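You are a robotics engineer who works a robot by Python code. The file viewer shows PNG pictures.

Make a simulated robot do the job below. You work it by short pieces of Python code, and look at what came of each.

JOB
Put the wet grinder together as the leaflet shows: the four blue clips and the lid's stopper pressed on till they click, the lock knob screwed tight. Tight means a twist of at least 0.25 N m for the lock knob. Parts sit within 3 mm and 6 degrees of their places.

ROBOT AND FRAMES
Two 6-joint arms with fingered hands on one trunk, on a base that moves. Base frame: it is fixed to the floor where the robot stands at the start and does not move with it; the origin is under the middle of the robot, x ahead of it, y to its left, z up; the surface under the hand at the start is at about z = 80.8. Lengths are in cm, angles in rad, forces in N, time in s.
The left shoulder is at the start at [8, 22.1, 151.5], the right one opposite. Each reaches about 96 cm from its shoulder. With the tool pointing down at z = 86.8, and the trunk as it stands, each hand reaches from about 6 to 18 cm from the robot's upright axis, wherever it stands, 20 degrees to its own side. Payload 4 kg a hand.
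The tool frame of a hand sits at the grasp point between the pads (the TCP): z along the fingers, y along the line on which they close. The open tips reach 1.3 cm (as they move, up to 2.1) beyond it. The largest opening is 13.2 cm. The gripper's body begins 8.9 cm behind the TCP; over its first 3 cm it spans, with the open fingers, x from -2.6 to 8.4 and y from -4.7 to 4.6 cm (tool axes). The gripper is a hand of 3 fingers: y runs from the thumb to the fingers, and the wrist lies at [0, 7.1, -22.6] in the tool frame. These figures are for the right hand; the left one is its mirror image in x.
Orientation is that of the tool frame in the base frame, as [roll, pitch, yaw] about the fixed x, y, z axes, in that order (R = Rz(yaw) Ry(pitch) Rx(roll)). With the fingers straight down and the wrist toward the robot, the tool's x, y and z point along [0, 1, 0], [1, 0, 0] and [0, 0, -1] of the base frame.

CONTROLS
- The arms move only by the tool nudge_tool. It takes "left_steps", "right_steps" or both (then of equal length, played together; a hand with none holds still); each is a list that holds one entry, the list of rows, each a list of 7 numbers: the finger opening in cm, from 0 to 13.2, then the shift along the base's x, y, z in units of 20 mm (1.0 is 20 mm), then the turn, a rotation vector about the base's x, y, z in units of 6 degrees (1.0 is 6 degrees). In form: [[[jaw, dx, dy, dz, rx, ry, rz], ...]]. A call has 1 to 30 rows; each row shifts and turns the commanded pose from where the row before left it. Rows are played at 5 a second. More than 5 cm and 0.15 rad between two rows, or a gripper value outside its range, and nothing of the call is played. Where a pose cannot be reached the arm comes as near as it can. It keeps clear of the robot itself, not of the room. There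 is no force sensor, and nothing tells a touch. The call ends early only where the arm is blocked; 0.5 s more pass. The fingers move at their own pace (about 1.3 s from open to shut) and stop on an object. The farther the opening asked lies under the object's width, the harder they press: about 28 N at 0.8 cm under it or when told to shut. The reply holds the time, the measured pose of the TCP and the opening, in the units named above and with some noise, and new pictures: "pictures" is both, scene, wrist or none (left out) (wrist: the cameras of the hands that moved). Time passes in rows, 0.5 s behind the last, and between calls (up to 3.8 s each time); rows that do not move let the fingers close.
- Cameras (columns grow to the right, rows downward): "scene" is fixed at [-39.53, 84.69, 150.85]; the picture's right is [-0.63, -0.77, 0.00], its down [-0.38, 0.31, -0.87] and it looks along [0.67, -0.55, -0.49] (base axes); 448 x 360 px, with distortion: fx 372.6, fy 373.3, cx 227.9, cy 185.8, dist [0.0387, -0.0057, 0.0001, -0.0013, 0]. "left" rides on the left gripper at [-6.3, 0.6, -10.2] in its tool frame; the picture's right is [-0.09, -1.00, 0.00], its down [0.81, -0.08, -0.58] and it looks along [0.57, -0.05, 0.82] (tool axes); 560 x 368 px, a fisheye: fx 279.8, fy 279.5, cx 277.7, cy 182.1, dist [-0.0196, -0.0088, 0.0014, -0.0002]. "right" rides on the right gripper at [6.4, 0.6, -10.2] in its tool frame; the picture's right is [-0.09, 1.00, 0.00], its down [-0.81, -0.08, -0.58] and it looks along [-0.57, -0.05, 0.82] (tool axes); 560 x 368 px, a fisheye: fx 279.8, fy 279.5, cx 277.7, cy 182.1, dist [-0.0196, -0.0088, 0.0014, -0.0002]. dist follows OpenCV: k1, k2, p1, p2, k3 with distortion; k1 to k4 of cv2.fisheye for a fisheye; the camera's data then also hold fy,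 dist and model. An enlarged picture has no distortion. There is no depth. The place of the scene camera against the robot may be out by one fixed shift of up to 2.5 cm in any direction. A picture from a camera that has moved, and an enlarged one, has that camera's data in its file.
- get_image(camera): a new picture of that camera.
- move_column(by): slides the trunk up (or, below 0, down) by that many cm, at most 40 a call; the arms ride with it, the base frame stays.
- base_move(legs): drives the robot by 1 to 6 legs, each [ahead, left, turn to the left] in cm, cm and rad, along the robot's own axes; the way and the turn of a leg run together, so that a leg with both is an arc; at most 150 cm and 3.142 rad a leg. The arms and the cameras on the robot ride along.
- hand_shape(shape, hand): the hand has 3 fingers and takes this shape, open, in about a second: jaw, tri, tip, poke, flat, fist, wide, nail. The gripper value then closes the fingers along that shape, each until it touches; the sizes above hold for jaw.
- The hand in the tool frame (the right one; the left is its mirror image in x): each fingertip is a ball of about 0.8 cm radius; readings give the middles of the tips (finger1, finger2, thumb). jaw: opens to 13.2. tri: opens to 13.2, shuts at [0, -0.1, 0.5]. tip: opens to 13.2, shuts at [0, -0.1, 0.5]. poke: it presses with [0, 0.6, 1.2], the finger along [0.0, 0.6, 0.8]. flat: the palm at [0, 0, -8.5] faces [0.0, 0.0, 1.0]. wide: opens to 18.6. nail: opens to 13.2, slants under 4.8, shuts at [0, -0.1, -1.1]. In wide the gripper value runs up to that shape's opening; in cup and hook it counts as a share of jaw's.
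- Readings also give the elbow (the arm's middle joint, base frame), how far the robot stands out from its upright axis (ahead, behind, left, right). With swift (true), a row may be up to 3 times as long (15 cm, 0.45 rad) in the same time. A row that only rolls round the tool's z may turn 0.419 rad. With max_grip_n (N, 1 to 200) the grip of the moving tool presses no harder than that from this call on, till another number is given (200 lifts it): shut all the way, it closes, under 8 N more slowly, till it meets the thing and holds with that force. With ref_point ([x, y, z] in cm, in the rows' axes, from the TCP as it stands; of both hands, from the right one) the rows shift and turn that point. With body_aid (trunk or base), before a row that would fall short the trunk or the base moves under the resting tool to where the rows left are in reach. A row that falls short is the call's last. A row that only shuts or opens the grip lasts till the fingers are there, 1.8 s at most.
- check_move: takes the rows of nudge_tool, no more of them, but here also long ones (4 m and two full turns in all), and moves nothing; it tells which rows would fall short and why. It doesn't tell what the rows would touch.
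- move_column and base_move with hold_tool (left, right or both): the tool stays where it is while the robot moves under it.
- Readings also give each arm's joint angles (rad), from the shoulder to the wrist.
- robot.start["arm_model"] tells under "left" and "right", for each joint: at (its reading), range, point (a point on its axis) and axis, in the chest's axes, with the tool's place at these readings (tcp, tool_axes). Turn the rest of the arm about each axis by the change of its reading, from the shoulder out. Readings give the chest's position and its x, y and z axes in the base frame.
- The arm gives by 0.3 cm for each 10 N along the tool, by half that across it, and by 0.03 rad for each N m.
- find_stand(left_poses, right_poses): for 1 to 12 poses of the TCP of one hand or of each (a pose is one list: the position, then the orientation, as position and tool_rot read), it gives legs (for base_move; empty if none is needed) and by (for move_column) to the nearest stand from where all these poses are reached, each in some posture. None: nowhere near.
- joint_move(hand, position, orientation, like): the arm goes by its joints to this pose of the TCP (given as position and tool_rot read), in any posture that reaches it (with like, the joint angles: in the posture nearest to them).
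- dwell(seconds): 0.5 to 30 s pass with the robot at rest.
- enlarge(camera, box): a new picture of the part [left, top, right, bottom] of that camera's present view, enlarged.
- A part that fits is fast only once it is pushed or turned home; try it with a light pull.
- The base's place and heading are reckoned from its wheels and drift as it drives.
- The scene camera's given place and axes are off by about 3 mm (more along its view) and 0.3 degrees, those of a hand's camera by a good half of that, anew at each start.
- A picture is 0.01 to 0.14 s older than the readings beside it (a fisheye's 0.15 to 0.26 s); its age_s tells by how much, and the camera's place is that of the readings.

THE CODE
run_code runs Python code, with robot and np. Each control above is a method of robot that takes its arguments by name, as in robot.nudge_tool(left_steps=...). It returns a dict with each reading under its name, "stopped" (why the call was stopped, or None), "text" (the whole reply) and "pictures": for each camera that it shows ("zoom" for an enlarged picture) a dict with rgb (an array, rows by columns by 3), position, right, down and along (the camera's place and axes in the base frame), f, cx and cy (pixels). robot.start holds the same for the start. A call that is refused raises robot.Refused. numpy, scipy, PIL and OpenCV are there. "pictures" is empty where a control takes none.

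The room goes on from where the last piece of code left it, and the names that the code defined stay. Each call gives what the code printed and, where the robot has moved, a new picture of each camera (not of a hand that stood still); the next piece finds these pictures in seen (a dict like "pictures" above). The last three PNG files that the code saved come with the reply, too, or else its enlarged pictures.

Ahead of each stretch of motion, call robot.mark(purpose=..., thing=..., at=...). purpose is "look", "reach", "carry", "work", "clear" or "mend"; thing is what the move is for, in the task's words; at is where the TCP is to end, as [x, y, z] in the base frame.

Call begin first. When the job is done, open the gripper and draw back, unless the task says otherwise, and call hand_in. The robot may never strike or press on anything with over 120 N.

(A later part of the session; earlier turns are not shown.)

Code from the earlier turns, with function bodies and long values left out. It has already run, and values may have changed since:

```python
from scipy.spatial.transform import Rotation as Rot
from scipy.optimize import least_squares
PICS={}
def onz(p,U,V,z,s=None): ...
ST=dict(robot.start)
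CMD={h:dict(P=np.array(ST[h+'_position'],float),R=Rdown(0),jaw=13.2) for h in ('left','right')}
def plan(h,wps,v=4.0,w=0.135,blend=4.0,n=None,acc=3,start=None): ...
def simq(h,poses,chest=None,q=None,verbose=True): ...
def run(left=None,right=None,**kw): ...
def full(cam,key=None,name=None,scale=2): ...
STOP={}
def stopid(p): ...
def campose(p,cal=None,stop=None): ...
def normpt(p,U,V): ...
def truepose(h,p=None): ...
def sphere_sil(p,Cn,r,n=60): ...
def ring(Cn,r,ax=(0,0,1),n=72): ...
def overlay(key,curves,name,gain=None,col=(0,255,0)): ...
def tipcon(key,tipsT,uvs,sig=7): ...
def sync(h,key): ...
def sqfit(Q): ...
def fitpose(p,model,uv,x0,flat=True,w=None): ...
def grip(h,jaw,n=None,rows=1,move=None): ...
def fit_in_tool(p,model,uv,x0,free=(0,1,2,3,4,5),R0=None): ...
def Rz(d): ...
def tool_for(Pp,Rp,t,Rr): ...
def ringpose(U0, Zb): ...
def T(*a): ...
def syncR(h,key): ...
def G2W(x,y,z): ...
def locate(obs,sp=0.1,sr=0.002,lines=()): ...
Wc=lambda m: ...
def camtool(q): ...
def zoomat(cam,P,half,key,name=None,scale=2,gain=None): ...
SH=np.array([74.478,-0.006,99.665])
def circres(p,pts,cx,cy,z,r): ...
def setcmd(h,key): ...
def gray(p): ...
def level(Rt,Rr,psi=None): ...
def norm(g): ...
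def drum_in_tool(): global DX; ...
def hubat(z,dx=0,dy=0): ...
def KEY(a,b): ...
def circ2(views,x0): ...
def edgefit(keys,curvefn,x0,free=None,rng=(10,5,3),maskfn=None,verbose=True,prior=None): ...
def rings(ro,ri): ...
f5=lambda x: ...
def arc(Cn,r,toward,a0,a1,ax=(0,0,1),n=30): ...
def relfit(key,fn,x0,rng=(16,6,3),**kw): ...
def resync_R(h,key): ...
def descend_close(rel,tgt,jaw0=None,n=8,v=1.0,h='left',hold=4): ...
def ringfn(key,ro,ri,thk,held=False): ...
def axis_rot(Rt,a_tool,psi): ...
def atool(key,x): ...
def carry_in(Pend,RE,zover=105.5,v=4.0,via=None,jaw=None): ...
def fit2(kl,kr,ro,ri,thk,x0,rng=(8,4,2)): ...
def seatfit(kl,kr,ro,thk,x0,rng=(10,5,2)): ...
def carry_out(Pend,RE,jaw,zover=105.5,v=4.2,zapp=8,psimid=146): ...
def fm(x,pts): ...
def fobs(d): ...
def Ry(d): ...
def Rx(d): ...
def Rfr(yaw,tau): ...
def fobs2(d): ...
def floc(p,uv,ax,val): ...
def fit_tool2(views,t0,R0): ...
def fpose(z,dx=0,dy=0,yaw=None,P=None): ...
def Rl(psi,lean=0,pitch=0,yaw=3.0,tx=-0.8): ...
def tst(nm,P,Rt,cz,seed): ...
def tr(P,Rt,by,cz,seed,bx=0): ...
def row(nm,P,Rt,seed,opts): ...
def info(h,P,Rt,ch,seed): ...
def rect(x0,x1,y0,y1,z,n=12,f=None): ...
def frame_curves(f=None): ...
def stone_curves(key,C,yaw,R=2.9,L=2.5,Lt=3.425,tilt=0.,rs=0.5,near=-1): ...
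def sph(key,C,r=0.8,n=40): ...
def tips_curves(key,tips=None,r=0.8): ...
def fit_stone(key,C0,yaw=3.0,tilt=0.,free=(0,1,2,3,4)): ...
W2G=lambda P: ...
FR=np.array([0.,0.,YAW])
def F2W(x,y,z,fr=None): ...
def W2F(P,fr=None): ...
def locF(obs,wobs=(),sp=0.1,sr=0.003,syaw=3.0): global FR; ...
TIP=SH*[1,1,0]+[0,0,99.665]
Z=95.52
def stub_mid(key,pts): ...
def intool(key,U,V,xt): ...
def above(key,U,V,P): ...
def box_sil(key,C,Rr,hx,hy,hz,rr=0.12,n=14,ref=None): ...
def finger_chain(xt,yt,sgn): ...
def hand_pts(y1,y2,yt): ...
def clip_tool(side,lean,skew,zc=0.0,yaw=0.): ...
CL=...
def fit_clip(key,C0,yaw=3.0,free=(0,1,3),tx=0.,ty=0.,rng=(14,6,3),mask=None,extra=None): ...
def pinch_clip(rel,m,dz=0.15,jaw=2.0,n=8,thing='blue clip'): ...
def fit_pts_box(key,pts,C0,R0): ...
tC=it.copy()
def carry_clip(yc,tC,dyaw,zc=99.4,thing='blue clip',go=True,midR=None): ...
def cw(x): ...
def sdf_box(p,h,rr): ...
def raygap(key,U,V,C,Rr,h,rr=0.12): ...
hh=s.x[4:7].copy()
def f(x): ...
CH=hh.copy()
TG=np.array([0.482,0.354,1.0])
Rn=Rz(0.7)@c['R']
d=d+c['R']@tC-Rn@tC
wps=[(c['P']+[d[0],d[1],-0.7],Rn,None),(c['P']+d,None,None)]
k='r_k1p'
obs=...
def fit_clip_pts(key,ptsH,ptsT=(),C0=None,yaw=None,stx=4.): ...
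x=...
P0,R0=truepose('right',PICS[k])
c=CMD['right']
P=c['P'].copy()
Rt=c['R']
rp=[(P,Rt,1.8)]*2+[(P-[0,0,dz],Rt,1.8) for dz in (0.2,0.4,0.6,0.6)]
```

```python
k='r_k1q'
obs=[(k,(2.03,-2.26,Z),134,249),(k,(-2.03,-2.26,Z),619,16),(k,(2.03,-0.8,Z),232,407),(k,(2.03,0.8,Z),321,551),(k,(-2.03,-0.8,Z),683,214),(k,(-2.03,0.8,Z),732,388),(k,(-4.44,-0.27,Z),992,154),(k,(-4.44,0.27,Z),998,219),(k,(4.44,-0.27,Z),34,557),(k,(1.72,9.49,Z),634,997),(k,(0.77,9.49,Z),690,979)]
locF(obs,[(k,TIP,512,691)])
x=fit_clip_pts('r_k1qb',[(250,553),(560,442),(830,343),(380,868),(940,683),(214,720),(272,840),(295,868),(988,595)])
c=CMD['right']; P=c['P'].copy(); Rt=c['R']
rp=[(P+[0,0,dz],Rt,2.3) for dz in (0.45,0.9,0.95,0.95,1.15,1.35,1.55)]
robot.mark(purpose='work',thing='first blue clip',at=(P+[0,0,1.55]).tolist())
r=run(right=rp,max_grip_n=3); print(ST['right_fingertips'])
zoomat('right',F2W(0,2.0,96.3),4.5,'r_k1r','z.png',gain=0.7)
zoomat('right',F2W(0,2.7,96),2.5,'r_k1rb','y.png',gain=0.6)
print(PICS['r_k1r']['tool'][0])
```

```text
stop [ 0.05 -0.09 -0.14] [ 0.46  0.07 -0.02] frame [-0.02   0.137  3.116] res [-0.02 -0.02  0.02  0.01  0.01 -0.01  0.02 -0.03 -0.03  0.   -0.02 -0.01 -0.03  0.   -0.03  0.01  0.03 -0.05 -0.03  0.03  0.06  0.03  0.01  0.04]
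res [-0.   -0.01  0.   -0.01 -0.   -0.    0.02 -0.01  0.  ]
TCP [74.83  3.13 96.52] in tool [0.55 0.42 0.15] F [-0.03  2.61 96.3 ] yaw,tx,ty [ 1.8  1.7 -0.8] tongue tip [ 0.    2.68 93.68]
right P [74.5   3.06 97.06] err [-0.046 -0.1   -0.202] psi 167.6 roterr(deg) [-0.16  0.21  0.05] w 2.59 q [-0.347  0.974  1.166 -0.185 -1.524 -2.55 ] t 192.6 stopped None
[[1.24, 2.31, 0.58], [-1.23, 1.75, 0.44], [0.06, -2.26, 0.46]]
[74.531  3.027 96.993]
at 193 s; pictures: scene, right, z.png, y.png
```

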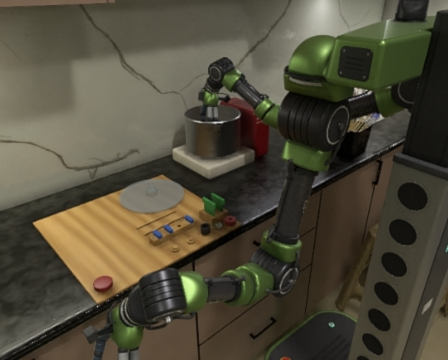

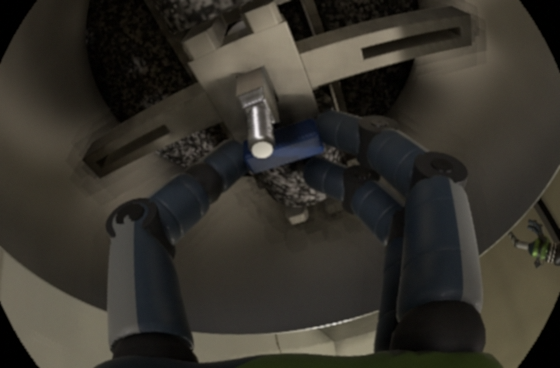

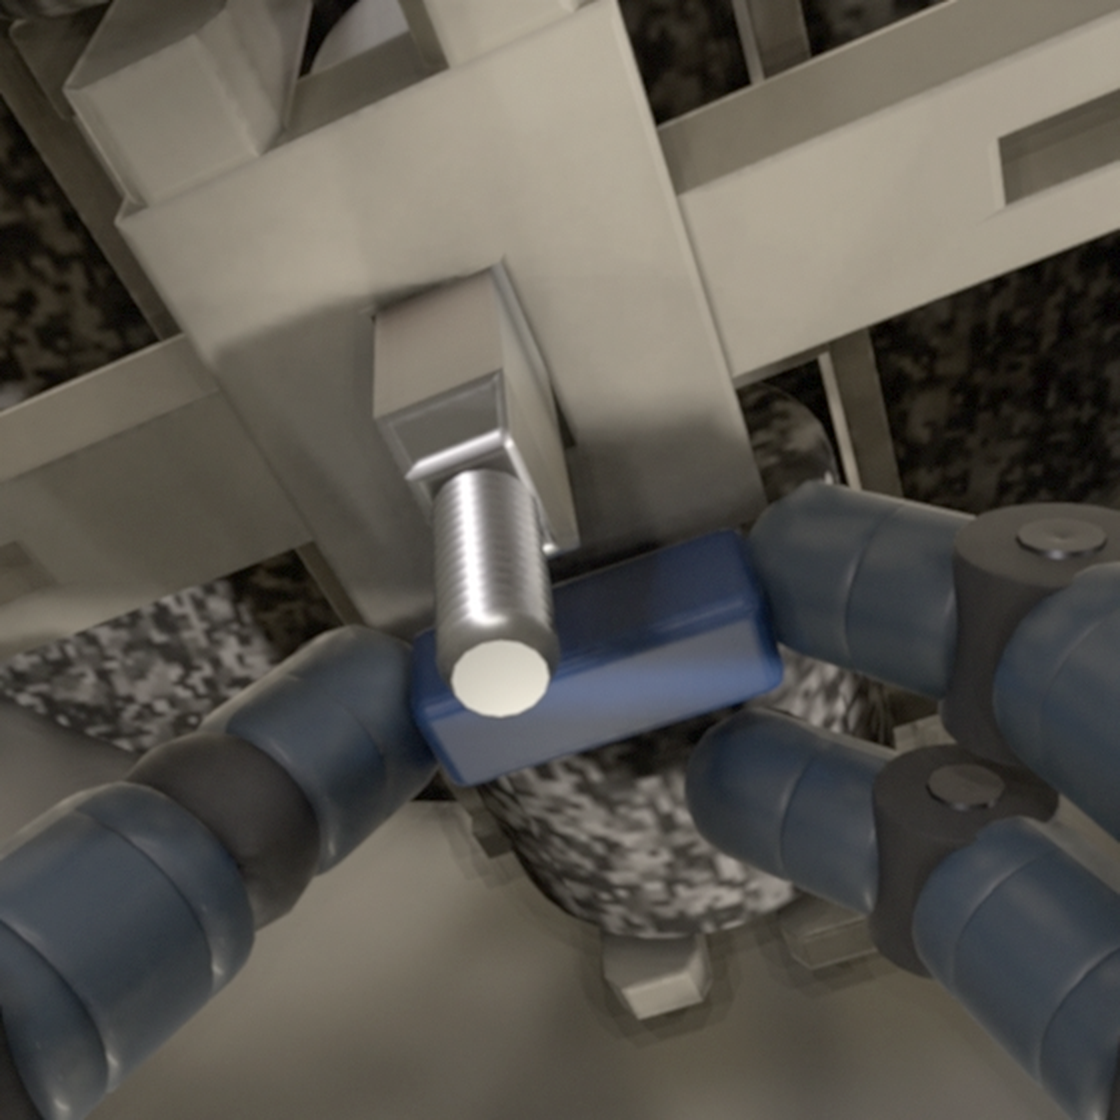

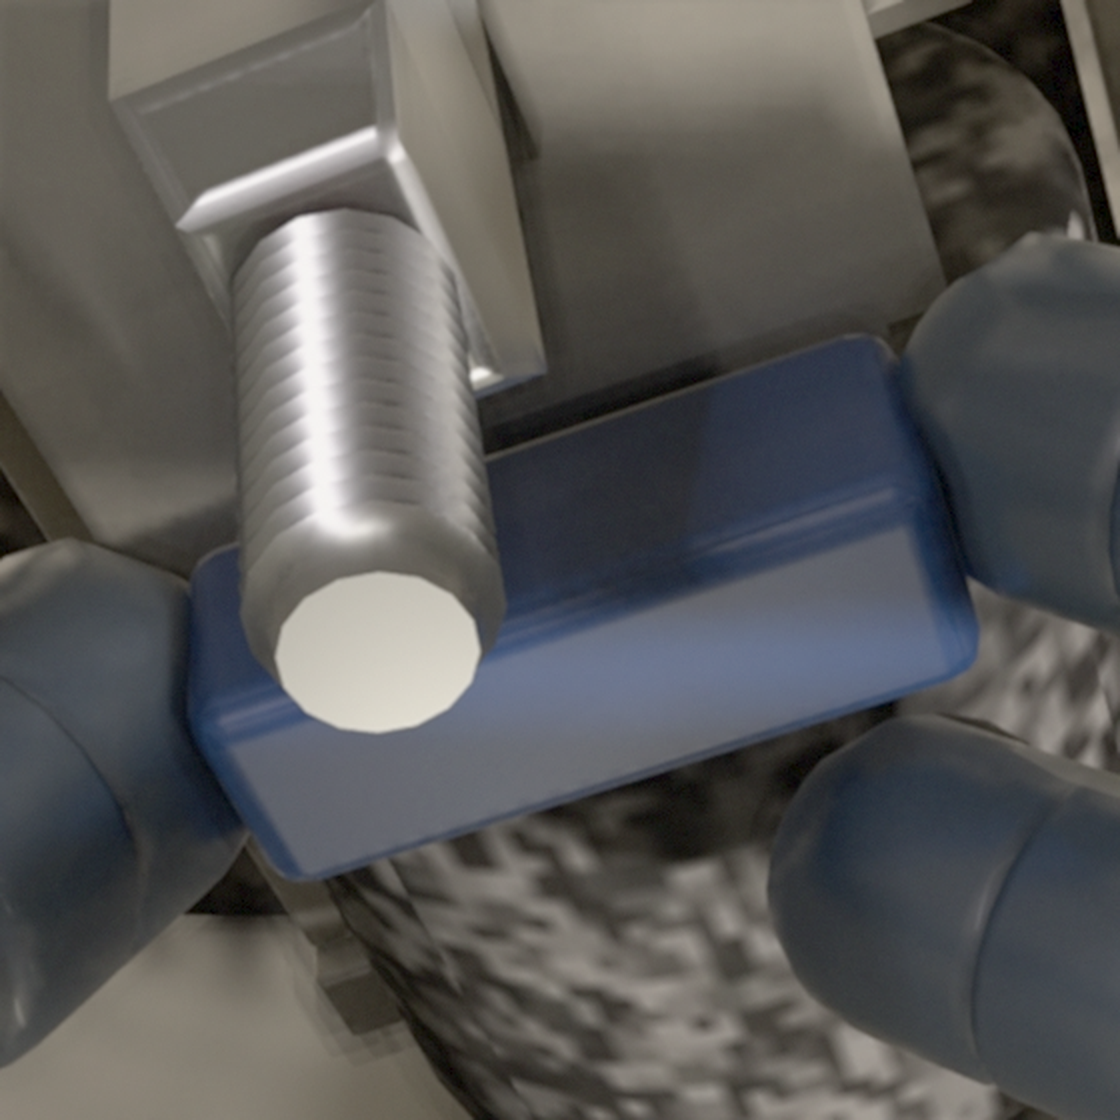

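```python
def locFrel(obs):
    """pose of the camera against the frame alone (frame may be lifted or tilted)"""
    p0=PICS[obs[0][0]]; sid=stopid(p0)
    def f(x):
        r=[]
        for k,g,U,V in obs:
            p=PICS[k]; o,A=campose(p,None,x); c=A@(F2W(*g)-o); r+=list((c[:2]/c[2]-normpt(p,U,V))*c[2]/0.02)
        return np.r_[r,x/[1,1,1,.05,.05,.05]]
    s=least_squares(f,np.zeros(6)); STOP[sid]=s.x; print('stop',s.x[:3].round(2),np.degrees(s.x[3:]).round(2),'res',np.abs(s.fun[:-6]*0.02).max().round(3))
k='r_k1r'
obs_r=[(k,(2.03,-2.26,Z),115,223),(k,(-2.03,-2.26,Z),613,-3),(k,(2.03,-0.8,Z),218,390),(k,(2.03,0.8,Z),313,539),(k,(-2.03,-0.8,Z),678,195),(k,(-2.03,0.8,Z),733,376),(k,(-4.44,-0.27,Z),998,138),(k,(-4.44,0.27,Z),1005,205),(k,(4.44,-0.27,Z),16,541),(k,(1.72,9.49,Z),640,1018),(k,(0.77,9.49,Z),700,1000),(k,(1.72,-3.12,Z),79,91)]
locFrel(obs_r); x=fit_clip_pts('r_k1rb',[(225,549),(540,437),(820,343),(360,867),(920,690),(188,620),(190,700),(250,835),(278,868),(898,365),(975,610)])
locFrel(obs); x=fit_clip_pts('r_k1qb',[(250,553),(560,442),(830,343),(380,868),(940,683),(214,720),(272,840),(295,868),(988,595)])
```

```text
stop [-0.    0.06 -0.26] [ 0.34 -0.67  0.17] res 0.037
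res [-0.01  0.   -0.01 -0.01 -0.    0.01 -0.    0.01 -0.02 -0.    0.01]
TCP [74.61  3.15 96.8 ] in tool [0.57 0.18 0.4 ] F [-0.02  2.6  96.31] yaw,tx,ty [ 2.2 -0.8  0.3] tongue tip [-0.04  2.57 93.69]
stop [ 0.16 -0.18 -0.24] [1.04 0.57 0.06] res 0.049
res [-0.   -0.01  0.   -0.01 -0.   -0.    0.02 -0.01  0.  ]
TCP [74.84  3.14 96.48] in tool [0.54 0.43 0.15] F [-0.02  2.62 96.26] yaw,tx,ty [ 1.8  2.1 -0.3] tongue tip [-0.    2.71 93.64]
at 193 s; pictures: none, as the robot has not moved
```

```python
FR=np.array([0.0,0.1,2.8])
def leave_to_clip(i,side,lean,skew,thing,prev):
    c=CMD['right']; Rc,m=clip_tool(side,lean,skew,yaw=3.0)
    Gc=CL[i]+[0,0,0.2]-Rc@m; Hc=Gc+[0,np.sin(np.radians(lean))*1.2,3.2]
    P=c['P']; up=P+[0,-0.8*np.sign(P[1])*(abs(P[1])>6),5.0]
    wps=[(up,None,None),(np.array([P[0]-4.0,np.clip(P[1],-3,6)+2.0,105.6]),None,None),([59,19,103.5],Rot.from_matrix([c['R'],Rc]).mean().as_matrix(),None),(Hc+[2.5,-2.5,5],Rc,4.3),(Hc,None,None)]
    op=4.2 if abs(P[1])<6 else 3.7
    rp=plan('right',wps,v=4.4,blend=3.5,start=dict(c,jaw=op)); simq('right',rp); A=np.array([x[0] for x in rp]); rad=np.hypot(A[:,0]-SH[0],A[:,1]-SH[1]); print('near rim',A[(rad<16)&(rad>6)].round(1).tolist())
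    return [(P,c['R'],op)]*2,rp,Rc,m,Gc
for i in CL: CL[i][2]=84.17
o,rp,RC,mC,Gc=leave_to_clip(2,1,-12,11,'second blue clip','first blue clip')
robot.mark(purpose='clear',thing='first blue clip',at=rp[3][0].tolist()); run(right=o)
robot.mark(purpose='reach',thing='second blue clip',at=Gc.tolist()); run(right=rp); print(ST['right_fingertips'])
p=full('right','r_c2f','r.png'); p['tool']=camtool(p)
zoomat('right',CL[2]+[0,0,0.5],4.0,'r_c2','z.png',gain=0.8)
```

```text
right rows 17 max ik err 0.00 at 15 
 min [-1.146  0.912  0.884 -0.538 -1.814 -2.554] 
 max [-0.352  1.053  1.424 -0.188 -1.504 -1.844] 
 end [-1.146  0.972  0.884 -0.538 -1.504 -1.844]
near rim [[69.3, 6.7, 105.3], [66.6, 9.9, 104.9]]
right P [74.48  3.13 97.28] err [-0.066 -0.03   0.018] psi 167.6 roterr(deg) [-0.16  0.21  0.05] w 4.15 q [-0.347  0.979  1.162 -0.187 -1.524 -2.548] t 193.9 stopped None
right P [41.08 42.31 88.15] err [-0.094 -0.078  0.02 ] psi 172.3 roterr(deg) [-0.26  0.27  0.17] w 4.11 q [-1.15   0.955  0.93  -0.538 -1.529 -1.855] t 197.9 stopped None
[[1.21, 2.91, 0.61], [-1.18, 2.89, 0.51], [-0.07, -3.06, 0.53]]
at 198 s; pictures: scene, right, r.png, z.png
```

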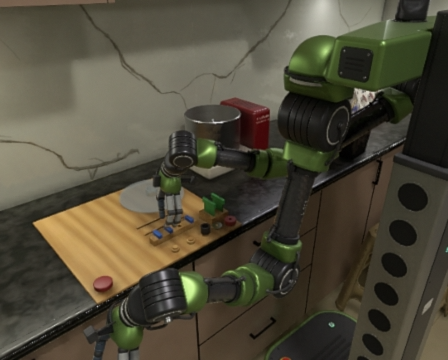

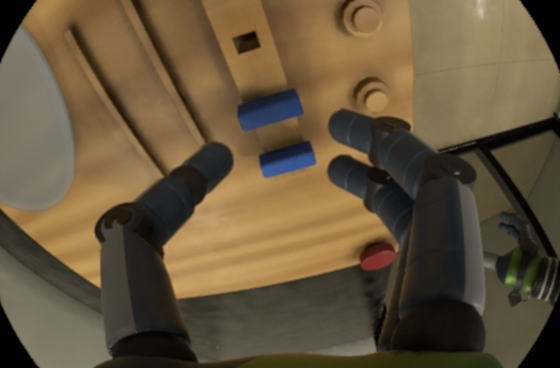

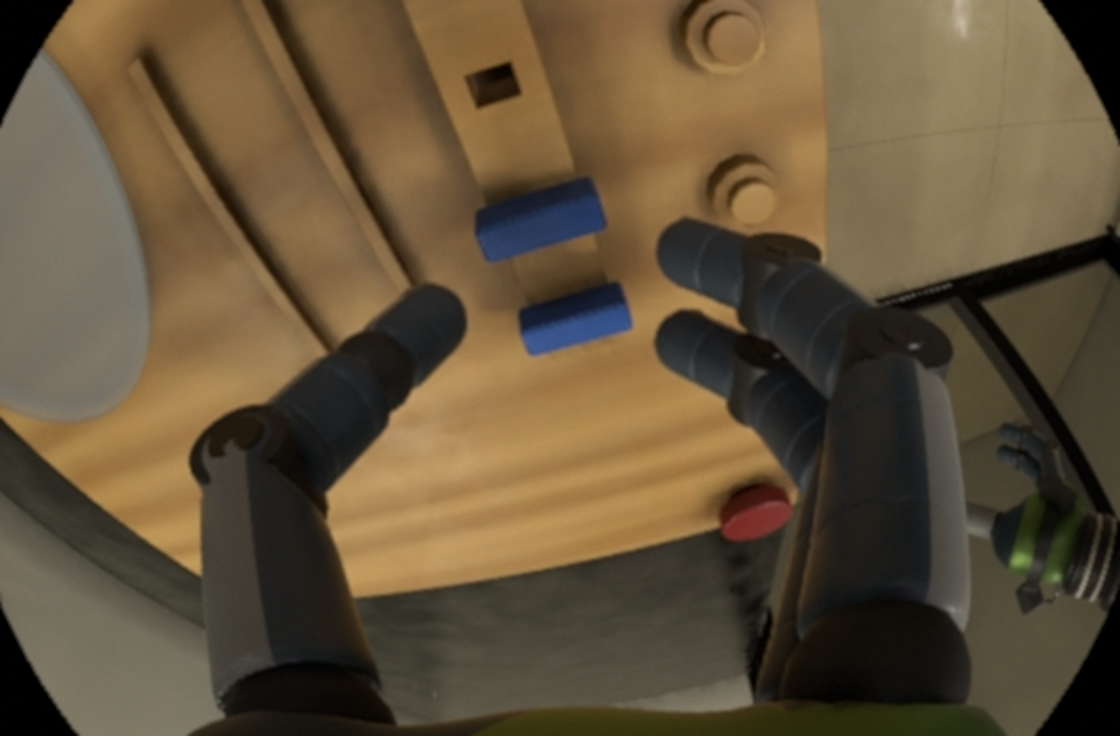

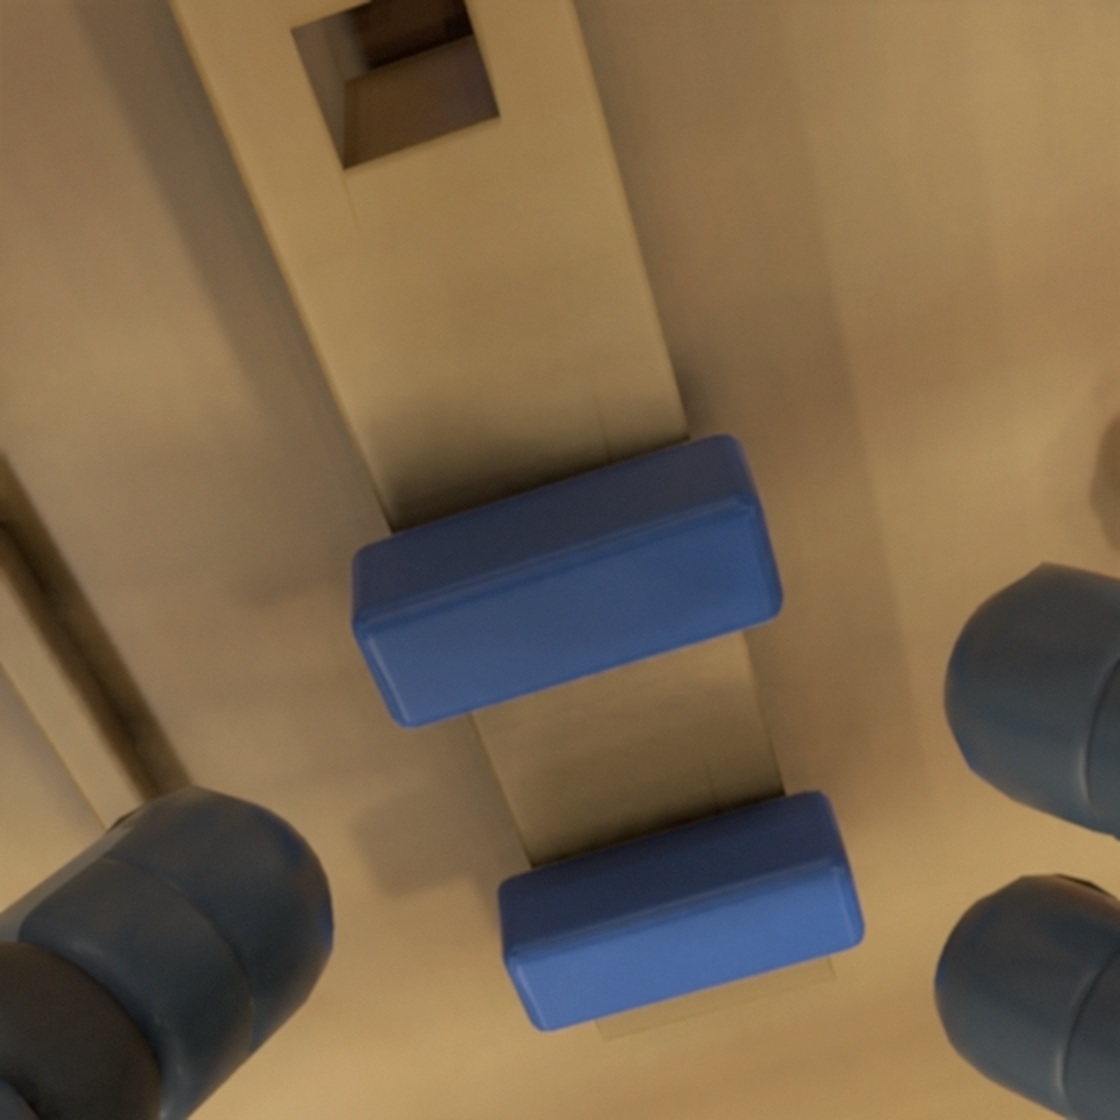

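```python
HX,HY,HZ=1.665,0.565,0.635
x,rel,it,fn=fit_clip('r_c2',CL[2],free=(0,1,2,3)); x1,_,_,fn1=fit_clip('r_c2',CL[1],free=(0,1,2,3))
overlay('r_c2',fn(x)+fn1(x1),'y.png',gain=0.8)
print(PICS['r_c2']['tool'][0],PICS['r_c2']['read'][0],CMD['right']['P'])
def zmean(key): 
    p=PICS[key]; return p['tool'][0][2]-(p['tool'][0][2]+p['read'][0][2]+p['cmd'][0][2])/3
zc=(84.17+zmean('r_c2'))*0.6+0.4*x[2]; print(zc)
x,rel,it,fn=fit_clip('r_c2',np.r_[x[:2],zc],free=(0,1,3))
assert abs(x[2]-84.17)<0.25 and np.linalg.norm(x[:2]-CL[2][:2])<0.4
pinch_clip(rel,mC,dz=0.25,jaw=2.2,n=6,thing='second blue clip')
zoomat('right',CL[2],3.0,'r_c2g','z.png',gain=0.7)
```

```text
edgefit [41.104 42.111 84.148  3.166  0.     0.     1.665  0.565  0.635] inl 0.98 n 56
rel [ 0.044 -0.387 -3.896] in tool [ 1.103 -0.42   3.733]
edgefit [40.911 45.886 84.143  2.949  0.     0.     1.665  0.565  0.635] inl 0.95 n 56
rel [-0.148  3.388 -3.901] in tool [-2.534  0.267  4.497]
[41.059 42.498 88.044] [41.08 42.31 88.15] [41.174 42.388 88.13 ]
84.12255014373481
edgefit [41.107 42.125 84.123  3.111  0.     0.     1.665  0.565  0.635] inl 0.98 n 56
rel [ 0.048 -0.373 -3.921] in tool [ 1.093 -0.424  3.76 ]
right P [41.29 42.6  84.96] err [ 0.004  0.087 -0.059] psi 172.3 roterr(deg) [-0.21  0.26  0.17] w 2.75 q [-1.147  0.939  0.867 -0.541 -1.461 -1.819] t 200.7 stopped None
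[[1.22, 2.37, 0.67], [-1.2, 1.75, 0.48], [0.01, -2.18, 0.37]]
at 201 s; pictures: scene, right, y.png, z.png
```

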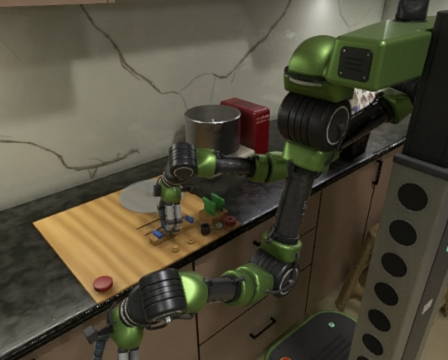

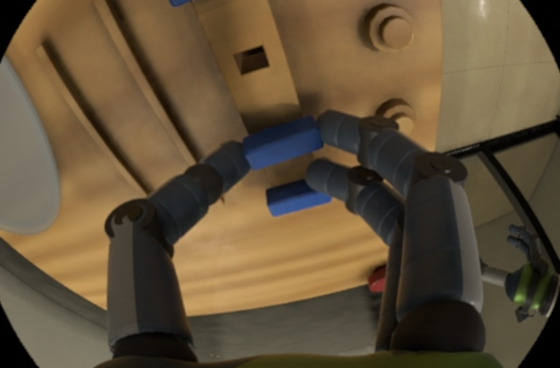

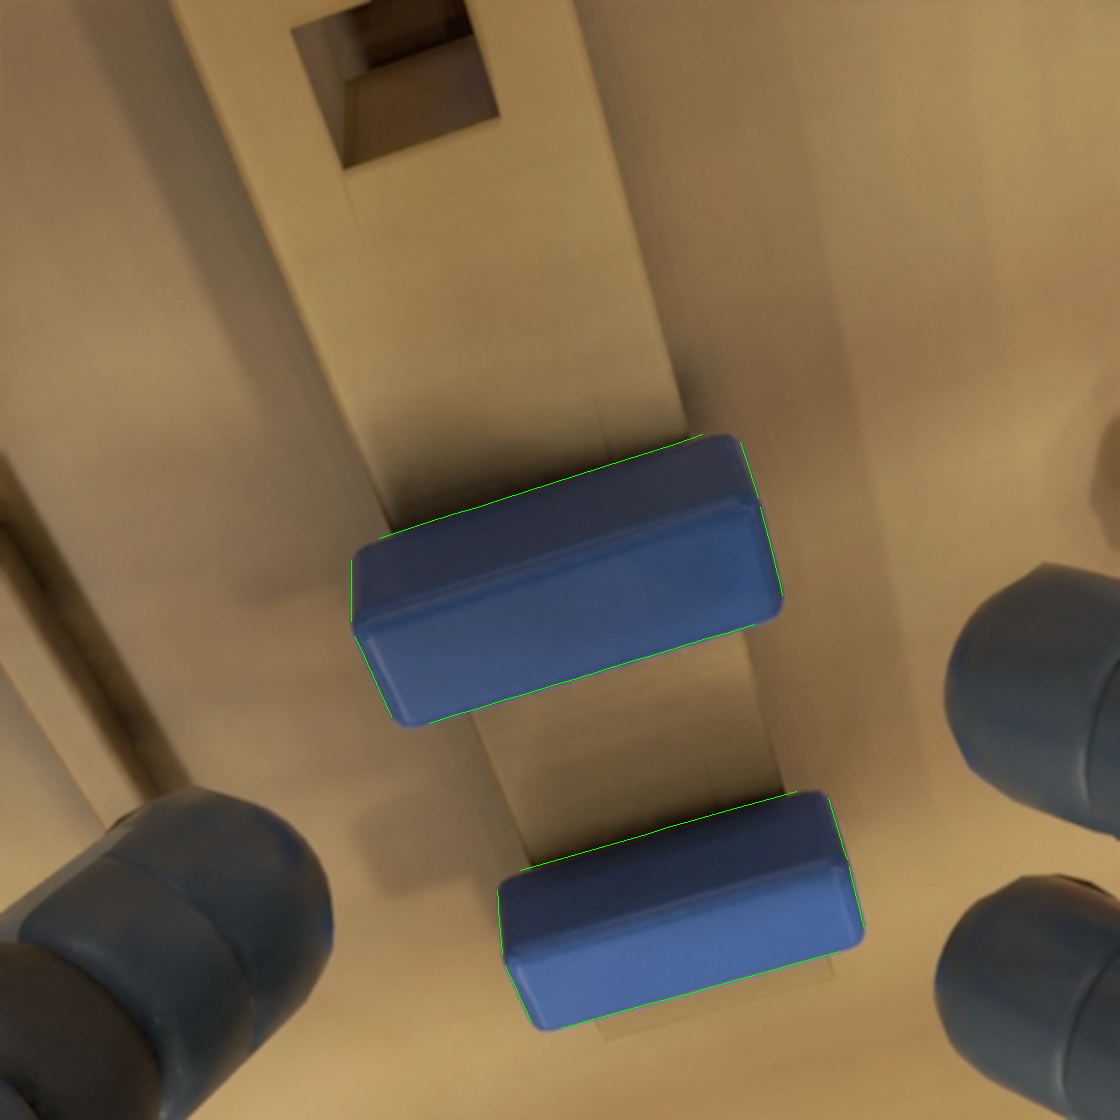

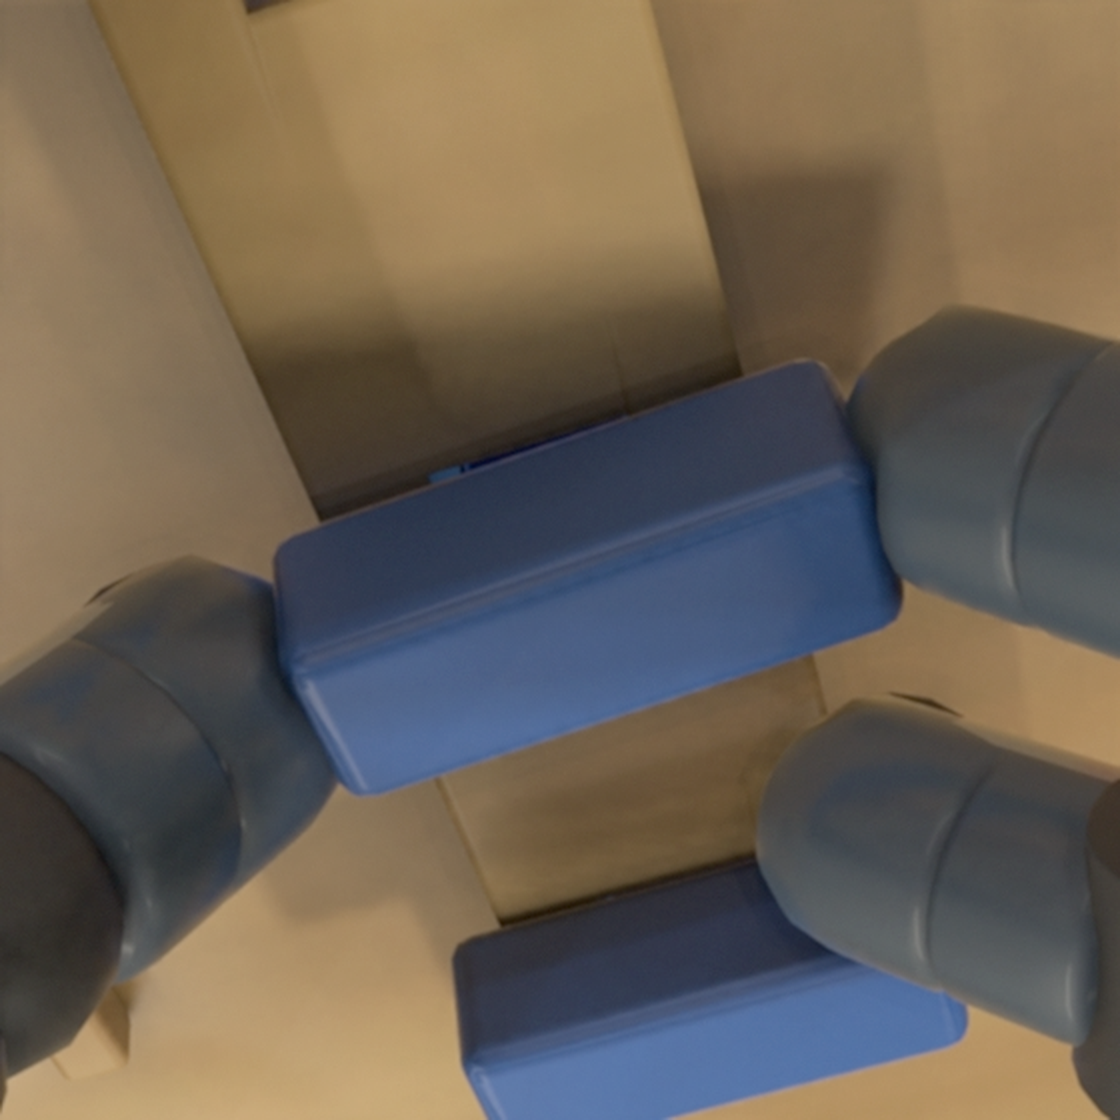

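```python
x=fit_clip_pts('r_c2g',[(330,520),(760,372),(410,786),(860,633),(274,580),(280,660),(325,755),(345,785),(835,380),(900,590)],yaw=3.0)
P0,R0=truepose('right',PICS['r_c2g']); tC=R0.T@(x[:3]-P0); yawC=x[3]
rp=carry_clip(-2.8,tC,FR[2]-3.3,zc=99.7,thing='second blue clip')
p=full('right','r_k2f','r.png'); p['tool']=camtool(p)
zoomat('right',F2W(0,-2.0,97.3),5,'r_k2','z.png',gain=0.7)
zoomat('right',F2W(0,-2.8,98.7),2.4,'r_k2b','y.png',gain=0.6)
```

```text
res [ 0.   -0.01  0.01 -0.01  0.    0.    0.01 -0.01  0.01 -0.01]
TCP [41.27 42.56 84.91] in tool [0.62 0.18 0.63] F [-31.42  43.59  84.19] yaw,tx,ty [ 4.8 -0.3 -1.9] tongue tip [-31.33  43.58  81.57]
right rows 20 max ik err 0.00 at 19 
 min [-1.141  0.899  0.854 -0.538 -1.839 -2.693] 
 max [-0.258  1.054  1.451 -0.091 -1.466 -1.826] 
 end [-0.258  1.008  1.189 -0.091 -1.566 -2.691]
z near rim [[65.3, 8.8, 106.0], [67.4, 5.5, 106.2]] [[41.3, 42.5, 86.3], [41.4, 42.4, 88.8], [42.5, 40.9, 91.5]]
right P [ 74.89  -2.39 100.35] err [-0.031 -0.139 -0.071] psi 171.8 roterr(deg) [-0.08  0.3   0.16] w 2.57 q [-0.258  0.993  1.234 -0.089 -1.593 -2.693] t 205.3 stopped None
[[1.2, 2.47, 0.59], [-1.19, 1.74, 0.4], [0.01, -2.18, 0.37]]
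at 205 s; pictures: scene, right, r.png, z.png, y.png
```

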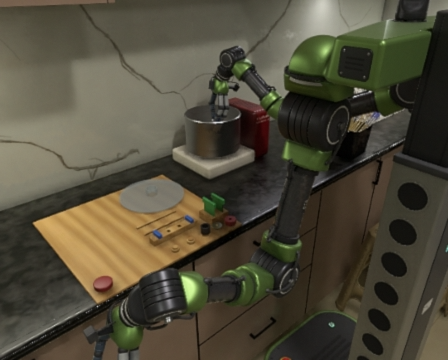

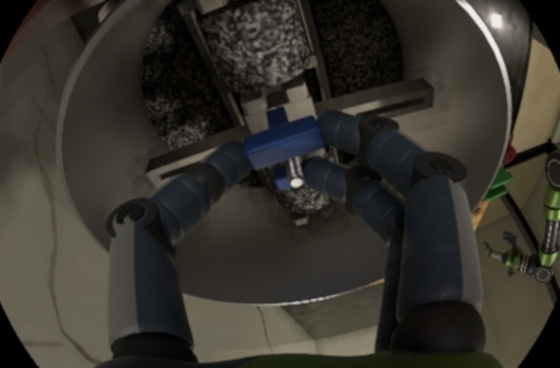

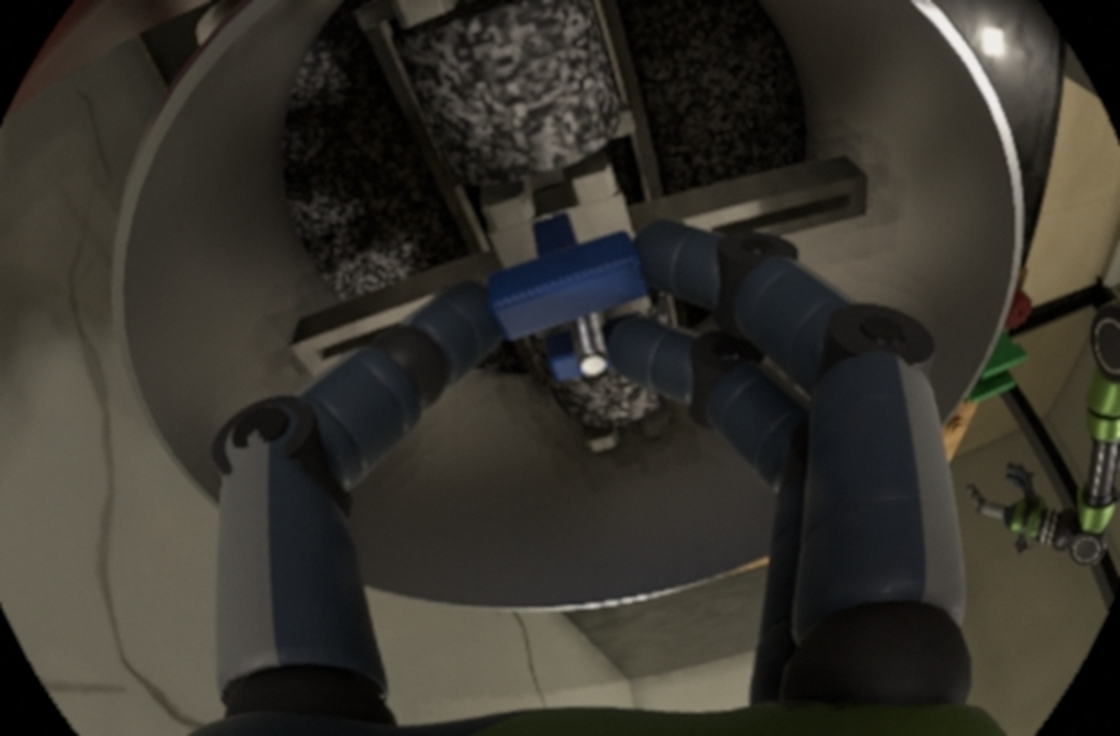

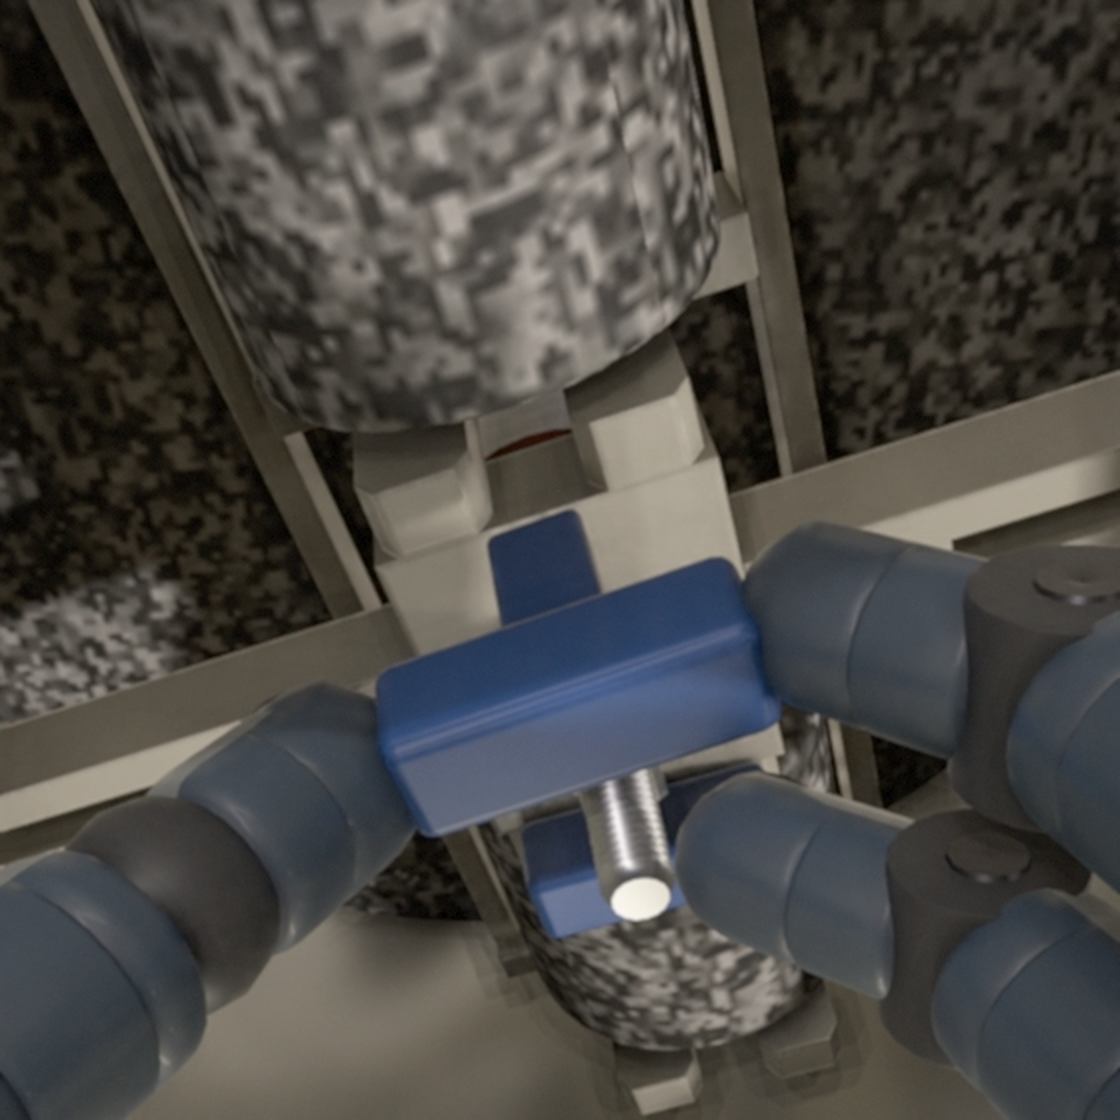

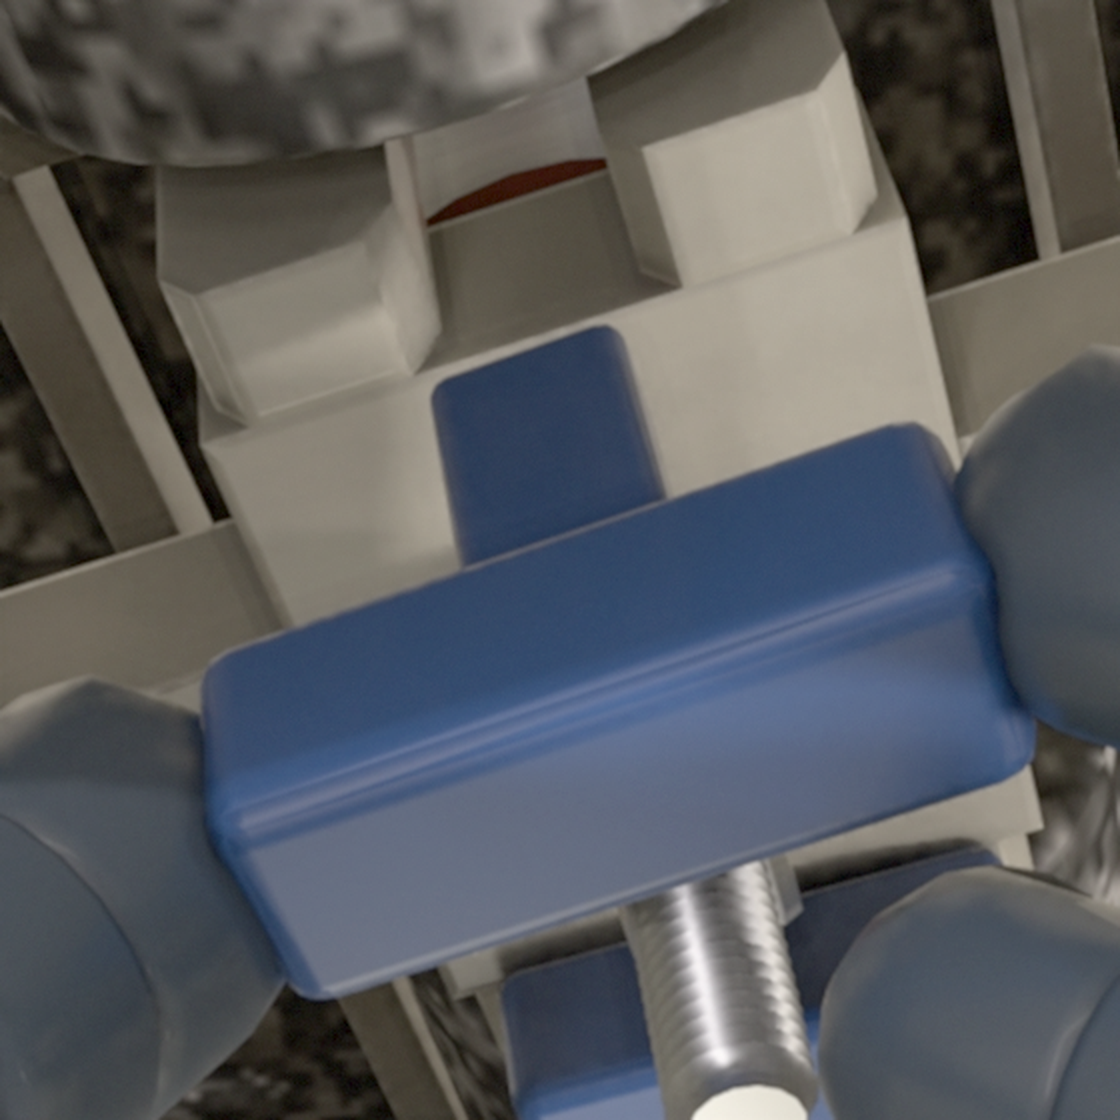

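```python
k='r_k2'; kb='r_k2b'
obs=[(kb,(2.03,-2.26,Z),200,445),(kb,(-2.03,-2.26,Z),906,216),(kb,(-0.77,-3.12,Z),643,148),(kb,(-1.72,-3.12,Z),818,90),(kb,(1.72,-3.12,Z),194,295),(kb,(0.77,-3.12,Z),361,241),(kb,(-2.03,2.26,Z),1043,829),(kb,(2.03,2.26,Z),455,998),(k,(-4.44,-0.27,Z),953,540),(k,(1.72,9.49,Z),644,1115),(k,(0.77,9.49,Z),694,1103),('r_k2f',(-10.1,0.8,Z),865,212),('r_k2f',(10.1,-0.8,Z),290,345)]
locF(obs,[(k,TIP,640,898)])
x=fit_clip_pts(kb,[(270,634),(850,436),(370,991),(990,786),(202,700),(206,810),(270,950),(290,982),(940,445),(1033,720)],[(435,420),(460,555),(470,372),(580,331),(630,365),(660,485)])
P0,R0=truepose('right',PICS[k]); print([W2F(P0+R0@t).round(2) for t in PICS[k]['tips']])
```

```text
stop [ 0.28 -0.56  1.58] [-2.43  1.45 -0.16] frame [-0.113 -0.168  2.277] res [ 0.19  0.05 -0.1   0.15  0.    0.16 -0.07  0.18  0.21  0.09  0.14  0.11 -0.18 -0.03  0.02 -0.05 -0.4   0.11 -0.15 -0.05 -0.13 -0.08  0.68 -0.42 -0.21 -0.1
 -0.01 -0.09]
res [ 0.01  0.01  0.01  0.   -0.    0.    0.01 -0.01 -0.01  0.   -0.01 -0.01 -0.    0.01  0.01 -0.02]
TCP [ 74.92  -3.1  101.49] in tool [0.64 0.22 0.6 ] F [  0.05  -3.42 100.82] yaw,tx,ty [ 3.9  0.  -0.3] tongue tip [ 0.07 -3.42 98.2 ]
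[array([ -2.25,  -3.55, 100.98]), array([ -1.05,  -1.41, 101.45]), array([  2.54,  -3.3 , 100.9 ])]
at 205 s; pictures: none, as the robot has not moved
```

```python
FR=np.array([0.0,0.1,2.8])
locF(obs[:-2],[(k,TIP,640,898)])
x=fit_clip_pts(kb,[(270,634),(850,436),(370,991),(990,786),(202,700),(206,810),(270,950),(290,982),(940,445),(1033,720)],[(435,420),(460,555),(470,372),(580,331),(630,365),(660,485)])
P0,R0=truepose('right',PICS[k]); print([W2F(P0+R0@t).round(2) for t in PICS[k]['tips']])
print(W2F(onz(PICS['r_k2f'],865,212,Z)),W2F(onz(PICS['r_k2f'],290,345,Z)))
overlay(k,frame_curves(F2W),'z.png',gain=0.7)
```

```text
stop [ 0.05 -0.11  0.15] [-0.23 -0.05 -0.03] frame [-0.023  0.107  3.166] res [-0.01 -0.    0.02  0.   -0.01 -0.    0.   -0.   -0.01 -0.    0.   -0.01  0.03 -0.01 -0.03  0.01 -0.02  0.01 -0.02  0.    0.03 -0.02  0.01  0.03]
res [ 0.01  0.01  0.01  0.   -0.    0.    0.01 -0.01 -0.01  0.   -0.01 -0.01 -0.    0.01  0.01 -0.03]
TCP [ 74.91  -2.3  100.39] in tool [0.63 0.22 0.61] F [-0.04 -2.86 99.69] yaw,tx,ty [ 4.   2.1 -2. ] tongue tip [ 0.04 -2.77 97.07]
[array([-2.36, -2.98, 99.78]), array([ -1.14,  -0.86, 100.36]), array([ 2.44, -2.79, 99.85])]
[-10.04   0.58  95.52] [10.128 -0.867 95.52 ]
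at 205 s; pictures: z.png
```

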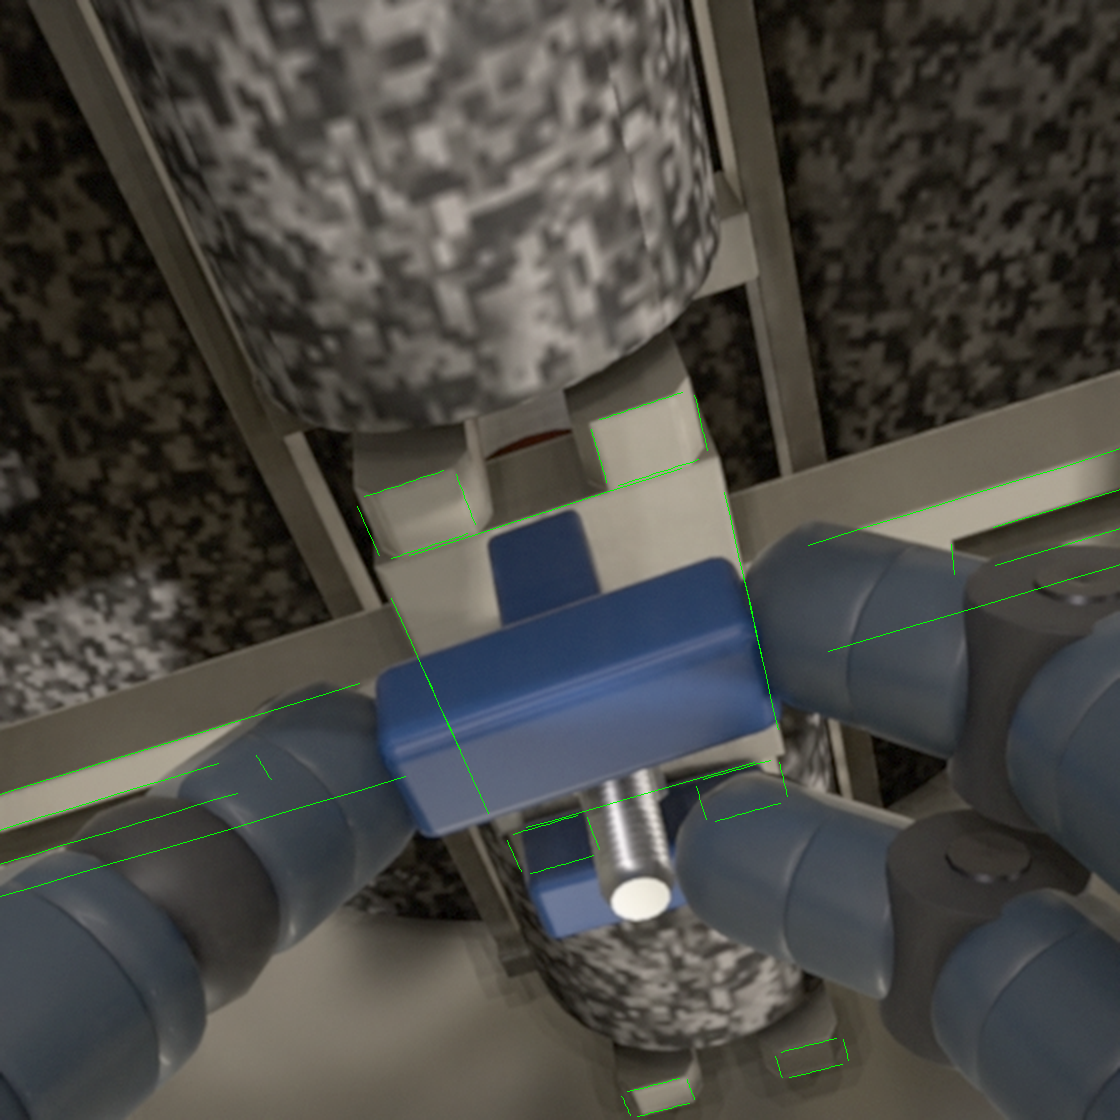

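```python
def press_clip(x,dxy,drot,thing,over=0.55,n=8,jaw=2.1,zseat=96.29,dy2=0.0):
    c=CMD['right']; P0,R0=truepose('right',PICS[KEYH]); t=R0.T@(x[:3]-P0)
    Rn=Rz(drot[0])@Rx(drot[1])@Ry(drot[2])@c['R']; d=Rz(FR[2])@np.r_[dxy,0]+c['R']@t-Rn@t; dz=zseat-x[2]+d[2]
    Pe=c['P']+[d[0],d[1]+dy2,dz-over]
    wps=[(c['P']+[d[0],d[1],d[2]-0.8],Rn,jaw),(Pe,None,None)]
    rp=plan('right',wps,v=0.5,blend=0.3,acc=2); simq('right',rp)
    robot.mark(purpose='work',thing=thing,at=Pe.tolist())
    run(right=rp,max_grip_n=n); print(ST['right_fingertips'])
def pull_clip(over=0.55,lift=0.5,jaw=2.3):
    c=CMD['right']; P=c['P'].copy(); Rt=c['R']
    rp=[(P+[0,0,dz],Rt,jaw) for dz in (over*0.5,over,over+lift*0.35,over+lift*0.7,over+lift)]
    run(right=rp,max_grip_n=3); print(ST['right_fingertips'])
KEYH='r_k2'
press_clip(x,[0.02,0.0],[-0.8,-1.2,1.5],'second blue clip',dy2=0.06)
zoomat('right',F2W(0,-2.0,96.3),5,'r_k2p','z.png',gain=0.7)
zoomat('right',F2W(0,-2.7,96.0),2.4,'r_k2pb','y.png',gain=0.6); print(PICS['r_k2p']['tool'][0])
```

```text
right rows 9 max ik err 0.00 at 2 
 min [-0.269  0.974  1.143 -0.117 -1.57  -2.685] 
 max [-0.264  1.018  1.179 -0.101 -1.518 -2.672] 
 end [-0.269  0.974  1.143 -0.117 -1.518 -2.672]
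right P [74.82 -2.23 96.94] err [-0.146 -0.05   0.485] psi 170.6 roterr(deg) [-0.09 -0.37 -0.11] w 2.47 q [-0.265  0.958  1.196 -0.115 -1.543 -2.679] t 207.3 stopped None
[[1.2, 2.47, 0.59], [-1.19, 1.74, 0.4], [0.05, -2.08, 0.39]]
[74.917 -2.098 97.013]
at 207 s; pictures: scene, right, z.png, y.png
```

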